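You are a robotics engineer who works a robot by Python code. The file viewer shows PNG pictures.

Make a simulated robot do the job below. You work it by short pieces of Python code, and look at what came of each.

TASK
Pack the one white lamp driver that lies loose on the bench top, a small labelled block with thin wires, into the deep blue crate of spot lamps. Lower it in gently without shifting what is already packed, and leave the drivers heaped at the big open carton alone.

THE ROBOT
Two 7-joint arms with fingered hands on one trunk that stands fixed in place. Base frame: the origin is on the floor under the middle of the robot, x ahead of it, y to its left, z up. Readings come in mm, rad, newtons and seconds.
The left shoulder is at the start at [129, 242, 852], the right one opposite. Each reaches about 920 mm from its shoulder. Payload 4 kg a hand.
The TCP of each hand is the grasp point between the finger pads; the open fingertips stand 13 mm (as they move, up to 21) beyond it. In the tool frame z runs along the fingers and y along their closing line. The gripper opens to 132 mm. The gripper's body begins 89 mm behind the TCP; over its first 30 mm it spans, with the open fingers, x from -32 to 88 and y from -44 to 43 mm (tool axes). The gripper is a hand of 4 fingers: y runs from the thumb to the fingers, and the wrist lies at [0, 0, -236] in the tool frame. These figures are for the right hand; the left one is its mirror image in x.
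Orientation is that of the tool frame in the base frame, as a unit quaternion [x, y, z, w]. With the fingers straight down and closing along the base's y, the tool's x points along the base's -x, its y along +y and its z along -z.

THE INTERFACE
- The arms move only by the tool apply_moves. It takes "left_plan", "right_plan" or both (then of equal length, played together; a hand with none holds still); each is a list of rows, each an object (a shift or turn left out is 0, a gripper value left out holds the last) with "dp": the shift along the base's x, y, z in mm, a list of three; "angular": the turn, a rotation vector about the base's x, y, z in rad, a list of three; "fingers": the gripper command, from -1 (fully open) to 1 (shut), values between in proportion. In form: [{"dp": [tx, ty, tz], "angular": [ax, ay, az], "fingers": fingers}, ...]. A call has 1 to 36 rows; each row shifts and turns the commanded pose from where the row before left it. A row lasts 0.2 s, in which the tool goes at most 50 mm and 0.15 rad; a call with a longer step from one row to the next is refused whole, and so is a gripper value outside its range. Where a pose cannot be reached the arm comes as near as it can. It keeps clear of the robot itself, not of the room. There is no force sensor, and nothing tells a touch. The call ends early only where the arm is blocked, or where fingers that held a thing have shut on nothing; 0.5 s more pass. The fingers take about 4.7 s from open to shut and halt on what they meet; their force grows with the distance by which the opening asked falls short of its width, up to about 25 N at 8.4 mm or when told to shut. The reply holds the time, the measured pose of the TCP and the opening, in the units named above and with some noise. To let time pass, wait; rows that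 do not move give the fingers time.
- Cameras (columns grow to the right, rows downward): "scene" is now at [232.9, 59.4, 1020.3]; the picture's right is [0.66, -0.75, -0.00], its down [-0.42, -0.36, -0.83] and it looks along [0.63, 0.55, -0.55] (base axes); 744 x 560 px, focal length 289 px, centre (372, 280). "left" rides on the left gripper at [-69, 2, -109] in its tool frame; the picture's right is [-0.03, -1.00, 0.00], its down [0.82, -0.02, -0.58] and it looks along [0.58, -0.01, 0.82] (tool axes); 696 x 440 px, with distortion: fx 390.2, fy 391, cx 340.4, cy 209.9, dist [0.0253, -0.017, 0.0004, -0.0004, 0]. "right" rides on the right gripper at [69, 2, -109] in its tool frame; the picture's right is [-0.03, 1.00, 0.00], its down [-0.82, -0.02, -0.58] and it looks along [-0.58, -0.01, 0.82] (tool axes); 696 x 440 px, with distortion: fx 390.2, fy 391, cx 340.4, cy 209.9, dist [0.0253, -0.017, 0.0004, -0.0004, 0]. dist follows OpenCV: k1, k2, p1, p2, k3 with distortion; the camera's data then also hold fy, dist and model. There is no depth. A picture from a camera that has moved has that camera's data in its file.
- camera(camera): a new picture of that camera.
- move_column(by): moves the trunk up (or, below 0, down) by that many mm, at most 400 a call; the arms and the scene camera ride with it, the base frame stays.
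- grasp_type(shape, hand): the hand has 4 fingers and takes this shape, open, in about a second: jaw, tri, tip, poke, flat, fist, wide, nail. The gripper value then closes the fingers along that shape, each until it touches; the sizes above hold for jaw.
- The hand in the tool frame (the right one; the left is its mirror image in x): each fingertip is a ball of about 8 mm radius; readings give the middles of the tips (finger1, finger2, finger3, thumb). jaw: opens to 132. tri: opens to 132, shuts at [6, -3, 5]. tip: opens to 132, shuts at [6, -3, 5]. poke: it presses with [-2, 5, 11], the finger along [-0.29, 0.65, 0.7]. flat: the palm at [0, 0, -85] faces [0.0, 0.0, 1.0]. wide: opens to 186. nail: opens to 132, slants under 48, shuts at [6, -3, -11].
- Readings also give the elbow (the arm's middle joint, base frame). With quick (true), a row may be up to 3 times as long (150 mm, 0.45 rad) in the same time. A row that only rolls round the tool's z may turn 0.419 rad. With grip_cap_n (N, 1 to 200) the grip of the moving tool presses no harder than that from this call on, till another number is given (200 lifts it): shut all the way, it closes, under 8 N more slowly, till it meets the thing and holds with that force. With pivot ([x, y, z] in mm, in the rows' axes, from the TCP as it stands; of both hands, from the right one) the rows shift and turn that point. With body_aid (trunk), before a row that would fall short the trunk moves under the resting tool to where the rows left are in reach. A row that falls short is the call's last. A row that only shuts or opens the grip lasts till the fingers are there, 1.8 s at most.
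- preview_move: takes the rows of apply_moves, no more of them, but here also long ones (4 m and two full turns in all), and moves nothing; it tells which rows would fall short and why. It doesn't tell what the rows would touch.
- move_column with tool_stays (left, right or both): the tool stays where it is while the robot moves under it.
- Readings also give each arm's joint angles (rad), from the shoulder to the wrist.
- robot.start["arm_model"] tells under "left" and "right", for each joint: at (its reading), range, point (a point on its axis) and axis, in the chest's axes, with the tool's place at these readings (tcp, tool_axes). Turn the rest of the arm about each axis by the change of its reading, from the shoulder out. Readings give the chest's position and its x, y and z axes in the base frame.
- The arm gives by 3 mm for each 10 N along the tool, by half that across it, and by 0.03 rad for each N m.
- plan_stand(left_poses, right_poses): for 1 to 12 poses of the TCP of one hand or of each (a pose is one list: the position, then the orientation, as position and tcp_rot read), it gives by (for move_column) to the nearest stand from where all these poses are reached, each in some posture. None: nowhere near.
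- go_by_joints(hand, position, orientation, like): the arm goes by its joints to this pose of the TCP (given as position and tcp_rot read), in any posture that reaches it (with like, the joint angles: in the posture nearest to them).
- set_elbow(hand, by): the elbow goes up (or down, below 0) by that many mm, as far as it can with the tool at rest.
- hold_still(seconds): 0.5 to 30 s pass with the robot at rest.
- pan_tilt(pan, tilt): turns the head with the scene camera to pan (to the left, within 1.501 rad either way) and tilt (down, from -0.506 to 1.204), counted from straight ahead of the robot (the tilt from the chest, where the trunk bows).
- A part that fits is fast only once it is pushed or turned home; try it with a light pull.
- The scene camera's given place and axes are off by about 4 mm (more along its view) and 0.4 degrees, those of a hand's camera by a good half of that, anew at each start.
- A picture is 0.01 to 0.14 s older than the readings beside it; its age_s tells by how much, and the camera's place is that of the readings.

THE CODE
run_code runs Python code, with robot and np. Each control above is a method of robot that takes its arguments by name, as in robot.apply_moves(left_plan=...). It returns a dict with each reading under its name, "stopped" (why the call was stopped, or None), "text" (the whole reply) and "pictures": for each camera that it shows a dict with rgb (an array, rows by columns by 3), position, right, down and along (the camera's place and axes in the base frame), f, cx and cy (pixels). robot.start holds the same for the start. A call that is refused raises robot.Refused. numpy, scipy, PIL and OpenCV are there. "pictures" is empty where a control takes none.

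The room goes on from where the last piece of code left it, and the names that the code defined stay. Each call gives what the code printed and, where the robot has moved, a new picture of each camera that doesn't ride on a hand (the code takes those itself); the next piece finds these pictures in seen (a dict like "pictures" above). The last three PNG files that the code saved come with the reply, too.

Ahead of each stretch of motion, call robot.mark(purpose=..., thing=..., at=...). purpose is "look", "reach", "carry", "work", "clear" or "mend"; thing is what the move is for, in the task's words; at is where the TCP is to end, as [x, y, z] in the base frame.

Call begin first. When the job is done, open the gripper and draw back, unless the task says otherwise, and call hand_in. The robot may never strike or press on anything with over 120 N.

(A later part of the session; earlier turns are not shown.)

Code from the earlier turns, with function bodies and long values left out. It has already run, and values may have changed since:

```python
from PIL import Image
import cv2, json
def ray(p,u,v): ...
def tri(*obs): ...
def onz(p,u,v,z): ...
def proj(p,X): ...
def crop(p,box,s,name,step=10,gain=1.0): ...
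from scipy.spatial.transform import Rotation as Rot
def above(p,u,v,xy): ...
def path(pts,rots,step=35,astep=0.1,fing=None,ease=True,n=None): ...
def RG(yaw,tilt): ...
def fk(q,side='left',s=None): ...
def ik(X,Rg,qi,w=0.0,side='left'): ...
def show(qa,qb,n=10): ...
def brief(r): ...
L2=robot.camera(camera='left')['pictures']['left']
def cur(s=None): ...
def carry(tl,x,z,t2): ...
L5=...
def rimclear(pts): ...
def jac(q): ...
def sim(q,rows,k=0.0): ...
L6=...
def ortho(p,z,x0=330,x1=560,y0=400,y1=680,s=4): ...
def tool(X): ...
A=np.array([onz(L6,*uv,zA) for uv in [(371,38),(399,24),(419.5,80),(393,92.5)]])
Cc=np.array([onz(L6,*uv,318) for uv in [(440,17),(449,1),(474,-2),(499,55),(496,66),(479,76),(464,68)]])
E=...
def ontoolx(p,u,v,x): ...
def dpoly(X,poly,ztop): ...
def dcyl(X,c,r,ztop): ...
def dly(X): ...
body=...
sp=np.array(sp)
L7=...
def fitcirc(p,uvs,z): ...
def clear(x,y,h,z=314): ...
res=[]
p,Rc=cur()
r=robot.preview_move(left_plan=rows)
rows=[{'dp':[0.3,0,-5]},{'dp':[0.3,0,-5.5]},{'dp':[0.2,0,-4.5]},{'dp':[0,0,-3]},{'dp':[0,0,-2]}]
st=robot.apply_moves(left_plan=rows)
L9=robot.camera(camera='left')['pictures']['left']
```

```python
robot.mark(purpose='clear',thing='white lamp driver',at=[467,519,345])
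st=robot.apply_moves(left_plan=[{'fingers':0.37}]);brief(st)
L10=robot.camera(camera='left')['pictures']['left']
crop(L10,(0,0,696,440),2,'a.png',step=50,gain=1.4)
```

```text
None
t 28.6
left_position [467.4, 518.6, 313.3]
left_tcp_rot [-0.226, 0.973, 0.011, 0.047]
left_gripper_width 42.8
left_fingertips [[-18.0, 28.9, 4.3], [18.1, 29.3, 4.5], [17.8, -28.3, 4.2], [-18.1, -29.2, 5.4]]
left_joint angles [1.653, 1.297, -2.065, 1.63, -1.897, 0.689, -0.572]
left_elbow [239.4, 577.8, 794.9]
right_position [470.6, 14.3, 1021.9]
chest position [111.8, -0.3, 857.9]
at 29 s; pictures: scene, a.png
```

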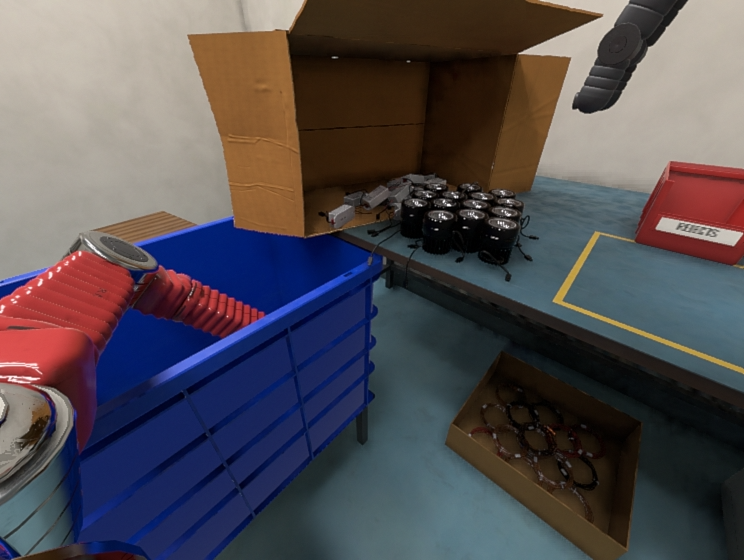

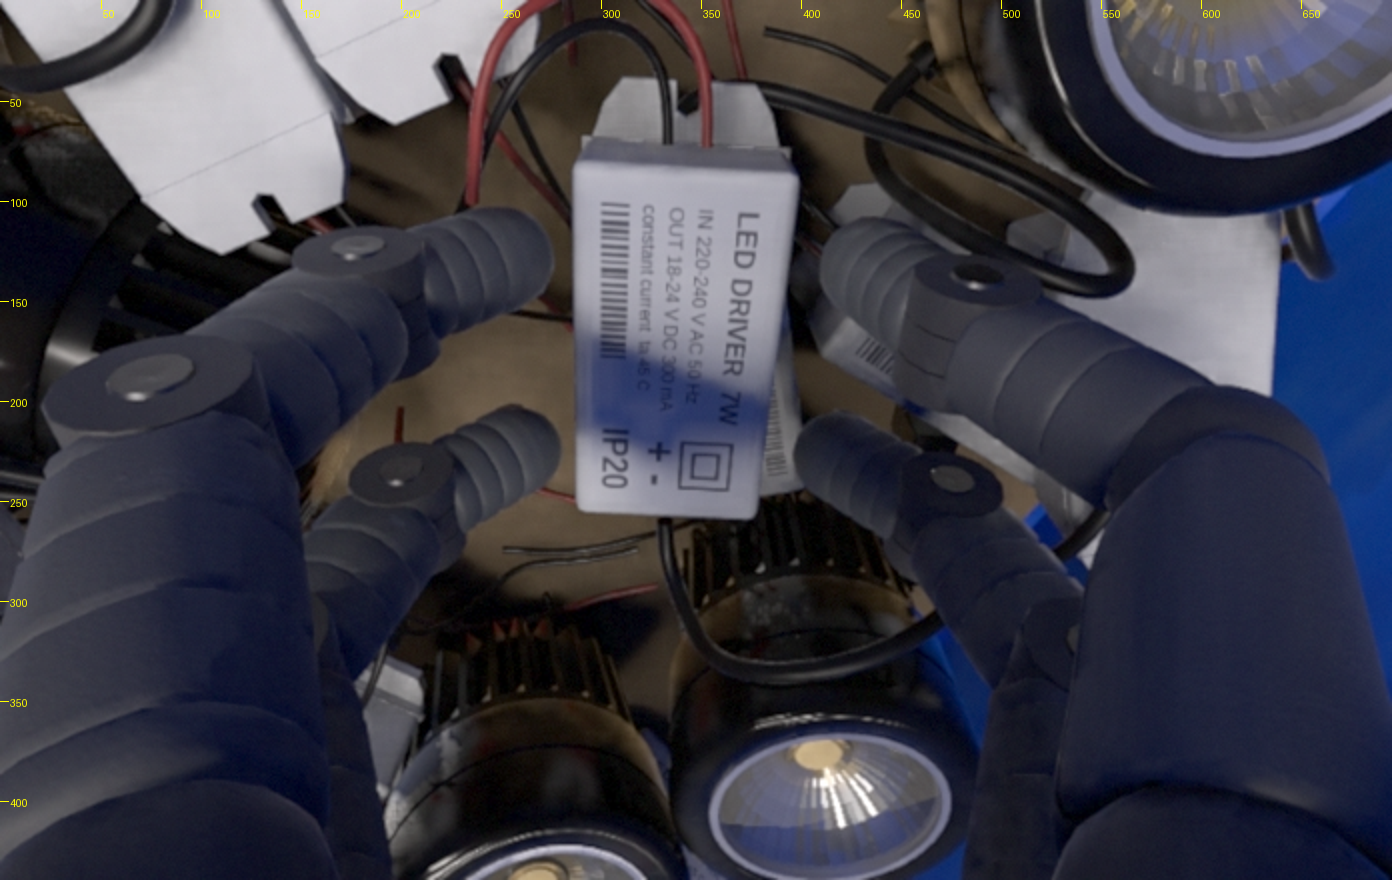

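```python
robot.mark(purpose='clear',thing='white lamp driver',at=[375,510,815])
rows=[{'dp':[0,0,d]} for d in (6,10,14,20,26,26,18)]
st=robot.apply_moves(left_plan=rows);brief(st)
L11=robot.camera(camera='left')['pictures']['left']
crop(L11,(0,0,696,440),2,'a.png',step=50,gain=1.4)
ortho(L11,314).save('b.png')
p,Rc=cur()
rows=path([p,[450,530,520],[405,555,630],[380,540,750],[372,510,815]],[Rc,RG(20,9),RG(10,14),RG(2,14),RG(-3,16)],step=40,fing=-1)
print(len(rows),robot.preview_move(left_plan=rows)['text'])
for q in sim(st['left_joint angles'],rows,0.004):print(q,fk(q)[0].round(),fk(q)[2][3].round(),fk(q)[2][5].round(),rimclear(fk(q)[2]))
```

```text
None
t 30.7
left_position [466.1, 519.8, 435.2]
left_tcp_rot [-0.226, 0.973, 0.011, 0.047]
left_gripper_width 41.2
left_fingertips [[-18.0, 28.9, 4.3], [17.9, 28.3, 4.8], [17.8, -28.3, 4.2], [-17.7, -27.4, 5.5]]
left_joint angles [1.813, 1.524, -1.901, 1.881, -1.845, 1.012, -0.661]
left_elbow [174.2, 593.9, 831.6]
right_position [470.6, 14.4, 1021.8]
chest position [111.8, -0.3, 857.9]
13 every row is in reach
left fingertips at the last pose, as now bent (base frame): [[394.0, 537.0, 813.0], [359.0, 538.0, 803.0], [356.0, 482.0, 803.0], [391.0, 480.0, 813.0]]
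[ 1.83  1.56 -1.87  1.92 -1.84  1.05 -0.69] [463. 521. 455.] [158. 595. 836.] [439. 510. 690.] [np.float64(107.0), np.float64(114.0)]
[ 1.85  1.62 -1.82  1.97 -1.84  1.1  -0.74] [458. 524. 480.] [141. 597. 841.] [431. 512. 714.] [np.float64(109.0), np.float64(116.0)]
[ 1.87  1.68 -1.77  2.02 -1.82  1.15 -0.8 ] [452. 528. 508.] [119. 597. 846.] [419. 516. 742.] [np.float64(111.0), np.float64(120.0)]
[ 1.89  1.75 -1.71  2.07 -1.79  1.2  -0.89] [443. 534. 540.] [ 94. 595. 851.] [404. 521. 773.] [np.float64(113.0), np.float64(130.0)]
[ 1.92  1.84 -1.64  2.12 -1.74  1.25 -1.  ] [428. 544. 573.] [ 65. 591. 855.] [383. 532. 805.] [np.float64(115.0), np.float64(151.0)]
[ 1.94  1.92 -1.56  2.15 -1.68  1.3  -1.11] [412. 553. 607.] [ 36. 585. 858.] [361. 542. 837.] [np.float64(116.0), np.float64(176.0)]
[ 1.96  1.98 -1.47  2.17 -1.61  1.38 -1.2 ] [401. 555. 643.] [ 18. 579. 860.] [344. 545. 872.] [np.float64(116.0), np.float64(201.0)]
[ 1.98  1.99 -1.36  2.18 -1.53  1.48 -1.26] [392. 552. 680.] [ 12. 577. 861.] [335. 545. 910.] [np.float64(117.0), np.float64(219.0)]
[ 2.    1.99 -1.26  2.17 -1.46  1.58 -1.29] [385. 547. 717.] [ 12. 577. 862.] [328. 542. 946.] [np.float64(117.0), np.float64(220.0)]
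[ 2.01  1.97 -1.16  2.16 -1.4   1.67 -1.31] [379. 540. 749.] [ 18. 579. 864.] [322. 538. 978.] [np.float64(118.0), np.float64(222.0)]
[ 2.02  1.95 -1.07  2.16 -1.35  1.74 -1.32] [375. 531. 777.] [ 23. 580. 865.] [ 315.  531. 1005.] [np.float64(118.0), np.float64(224.0)]
[ 2.03  1.92 -1.    2.16 -1.3   1.79 -1.31] [373. 520. 799.] [ 30. 583. 866.] [ 309.  521. 1027.] [np.float64(119.0), np.float64(226.0)]
[ 2.03  1.9  -0.94  2.16 -1.27  1.83 -1.29] [371. 510. 816.] [ 38. 585. 867.] [ 306.  513. 1043.] [np.float64(119.0), np.float64(229.0)]
at 31 s; pictures: scene, a.png, b.png
```

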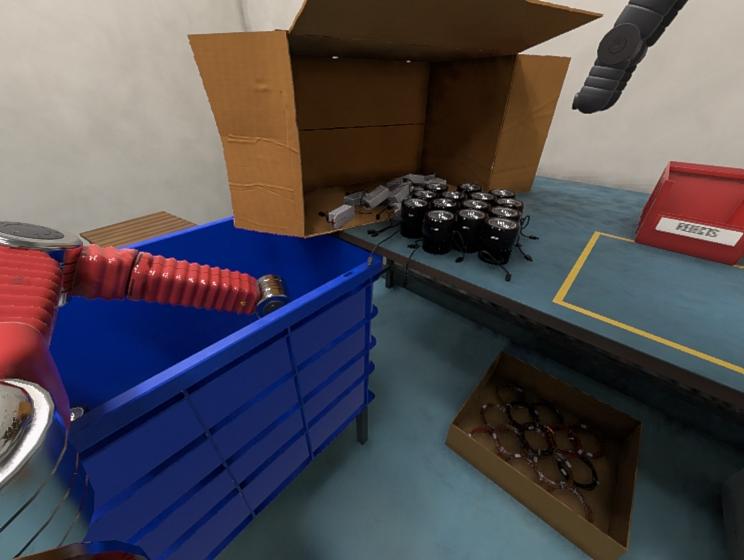

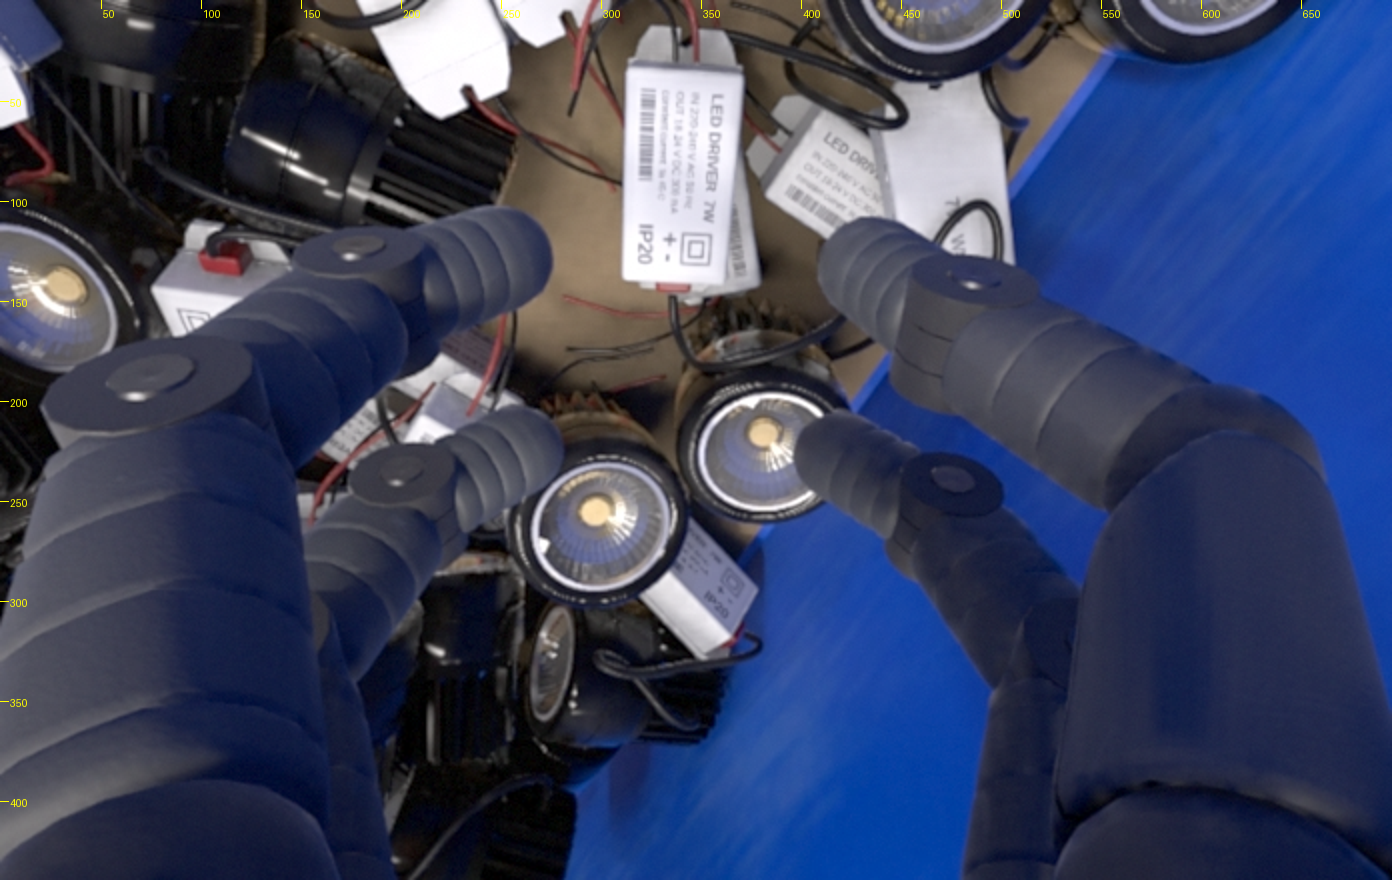

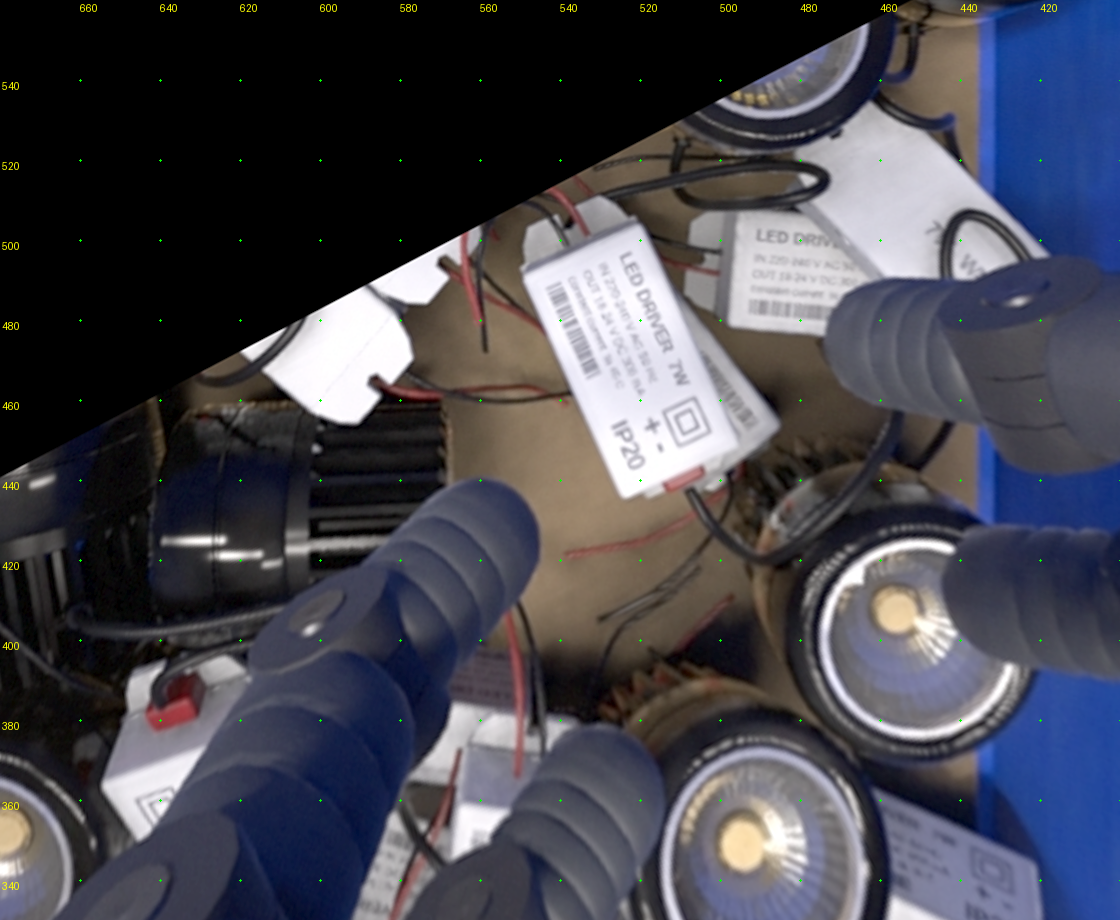

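```python
robot.mark(purpose='clear',thing='white lamp driver',at=[372,510,815])
st=robot.apply_moves(left_plan=rows);brief(st)
L12=robot.camera(camera='left')['pictures']['left']
crop(L12,(0,0,696,440),2,'a.png',step=50,gain=1.3)
ims=[ortho(q,315,x0=20,x1=540,y0=400,y1=810,s=1.6) for q in (L2,L5,L12)]
W=Image.new('RGB',(sum(i.width for i in ims),ims[0].height))
for k,i in enumerate(ims):W.paste(i,(k*i.width,0))
W.save('b.png');ortho(L12,296).save('c.png')
```

```text
None
t 33.8
left_position [376.1, 510.5, 812.5]
left_tcp_rot [0.025, 0.99, -0.005, 0.137]
left_gripper_width 131.7
left_fingertips [[-18.8, 73.8, 6.0], [17.3, 74.2, 5.9], [18.0, -74.4, 6.0], [-18.1, -74.1, 6.5]]
left_joint angles [2.105, 1.871, -1.009, 2.149, -1.286, 1.859, -1.281]
left_elbow [46.0, 585.8, 861.9]
right_position [470.7, 14.5, 1021.7]
chest position [110.5, 0.8, 859.7]
at 34 s; pictures: scene, a.png, b.png, c.png
```

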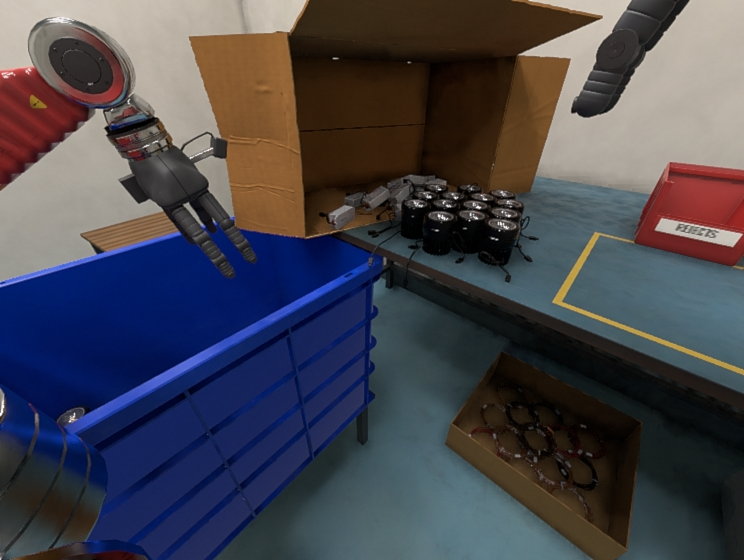

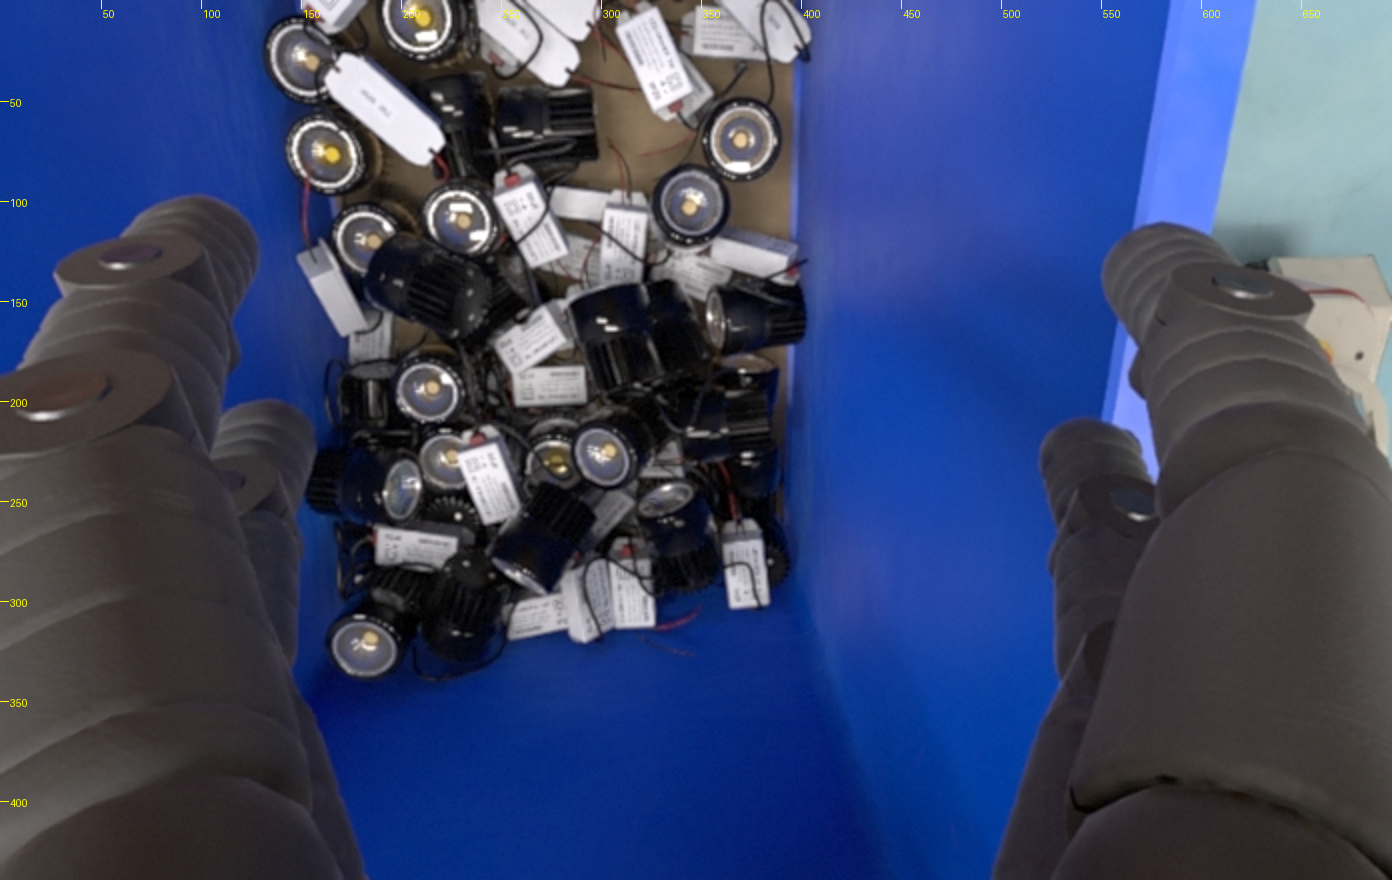

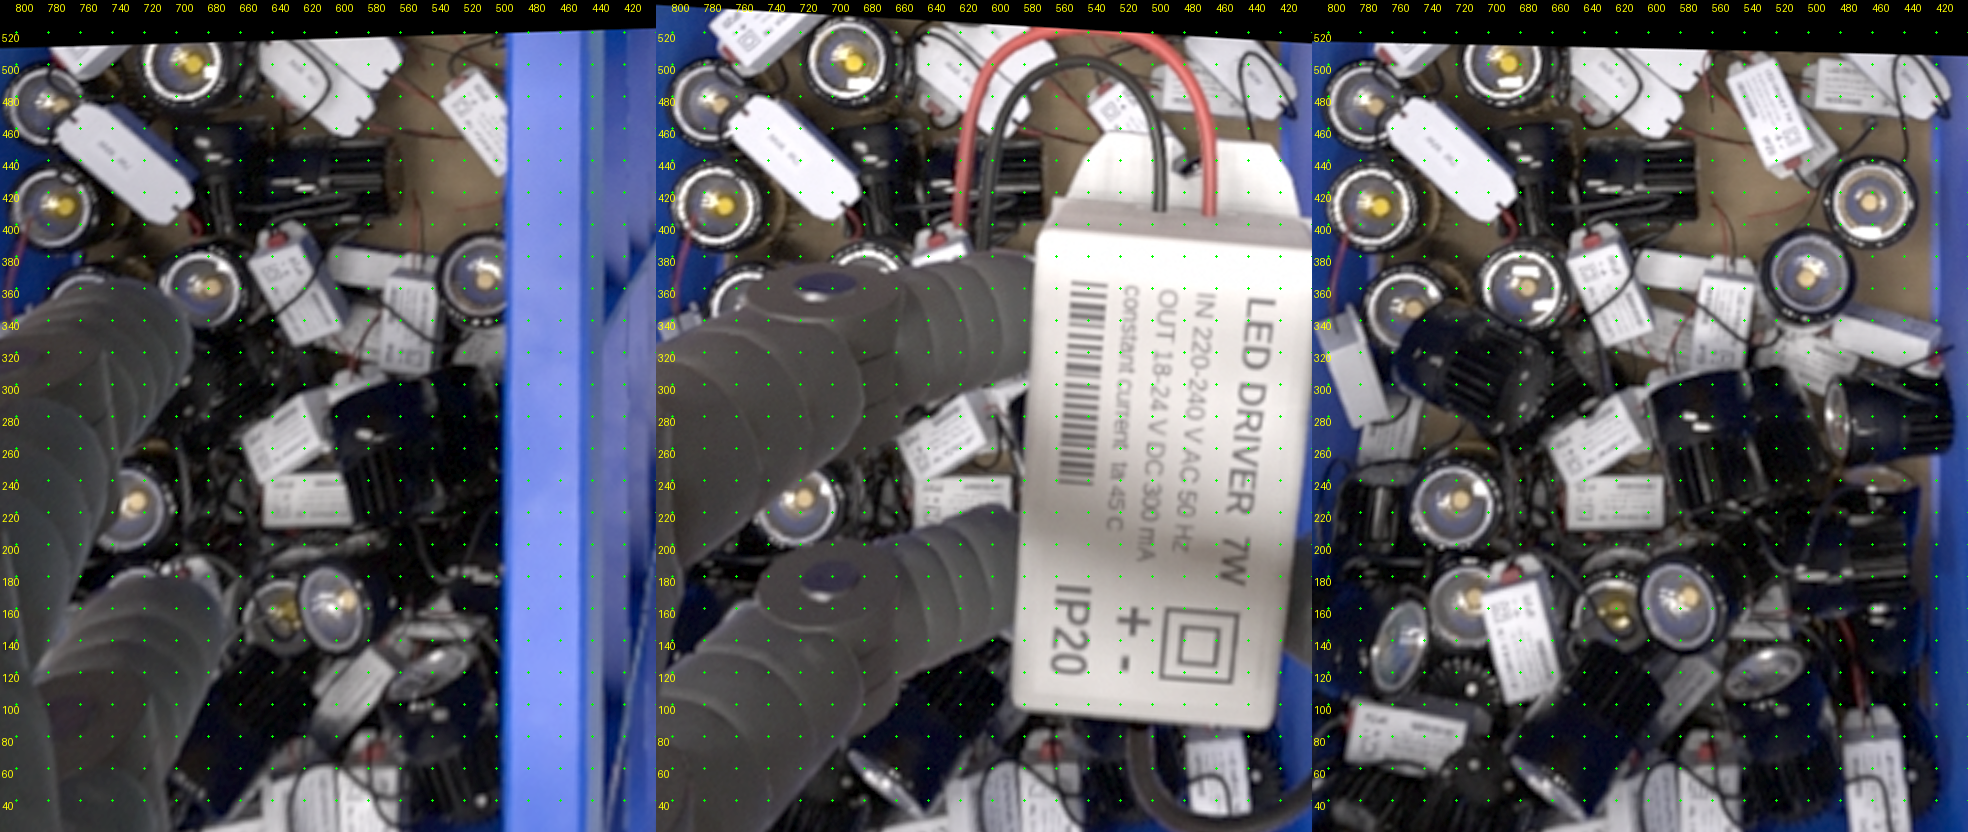

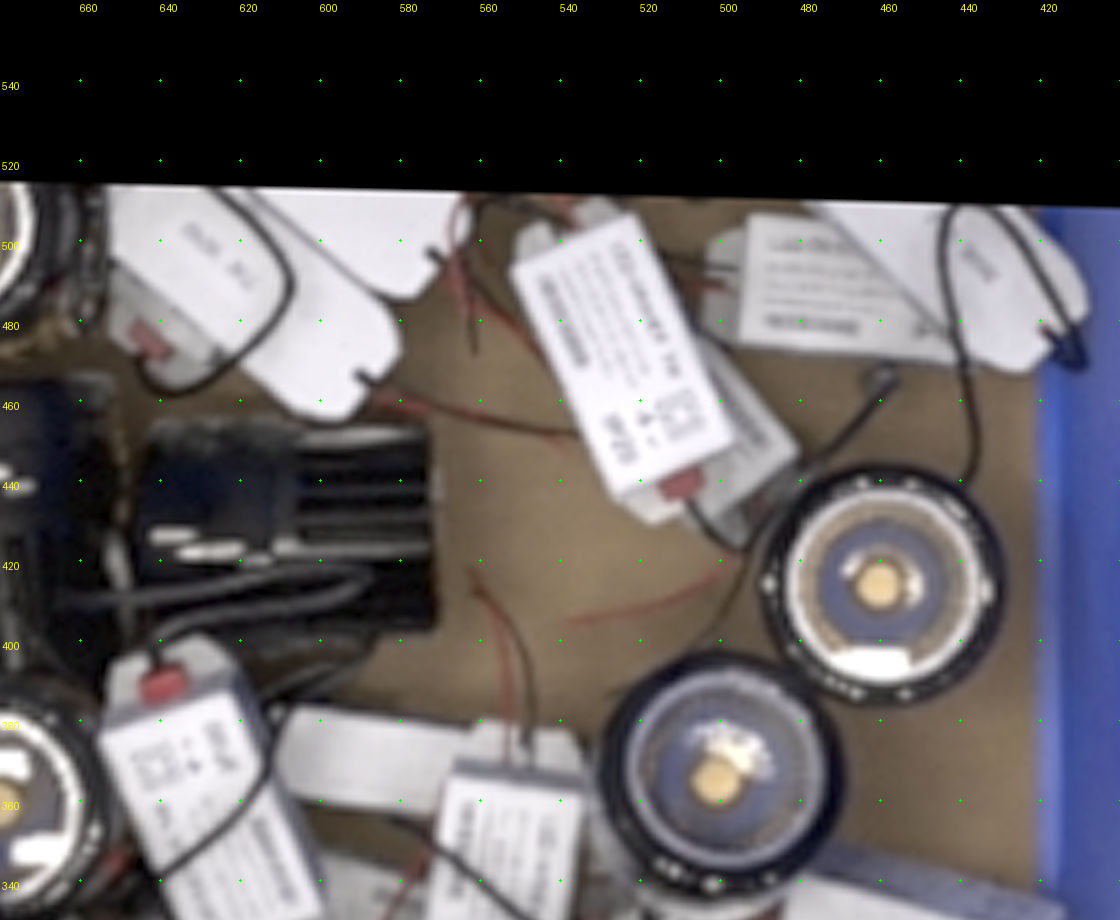

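Request:
hand_in()

```text
Handed in.
```

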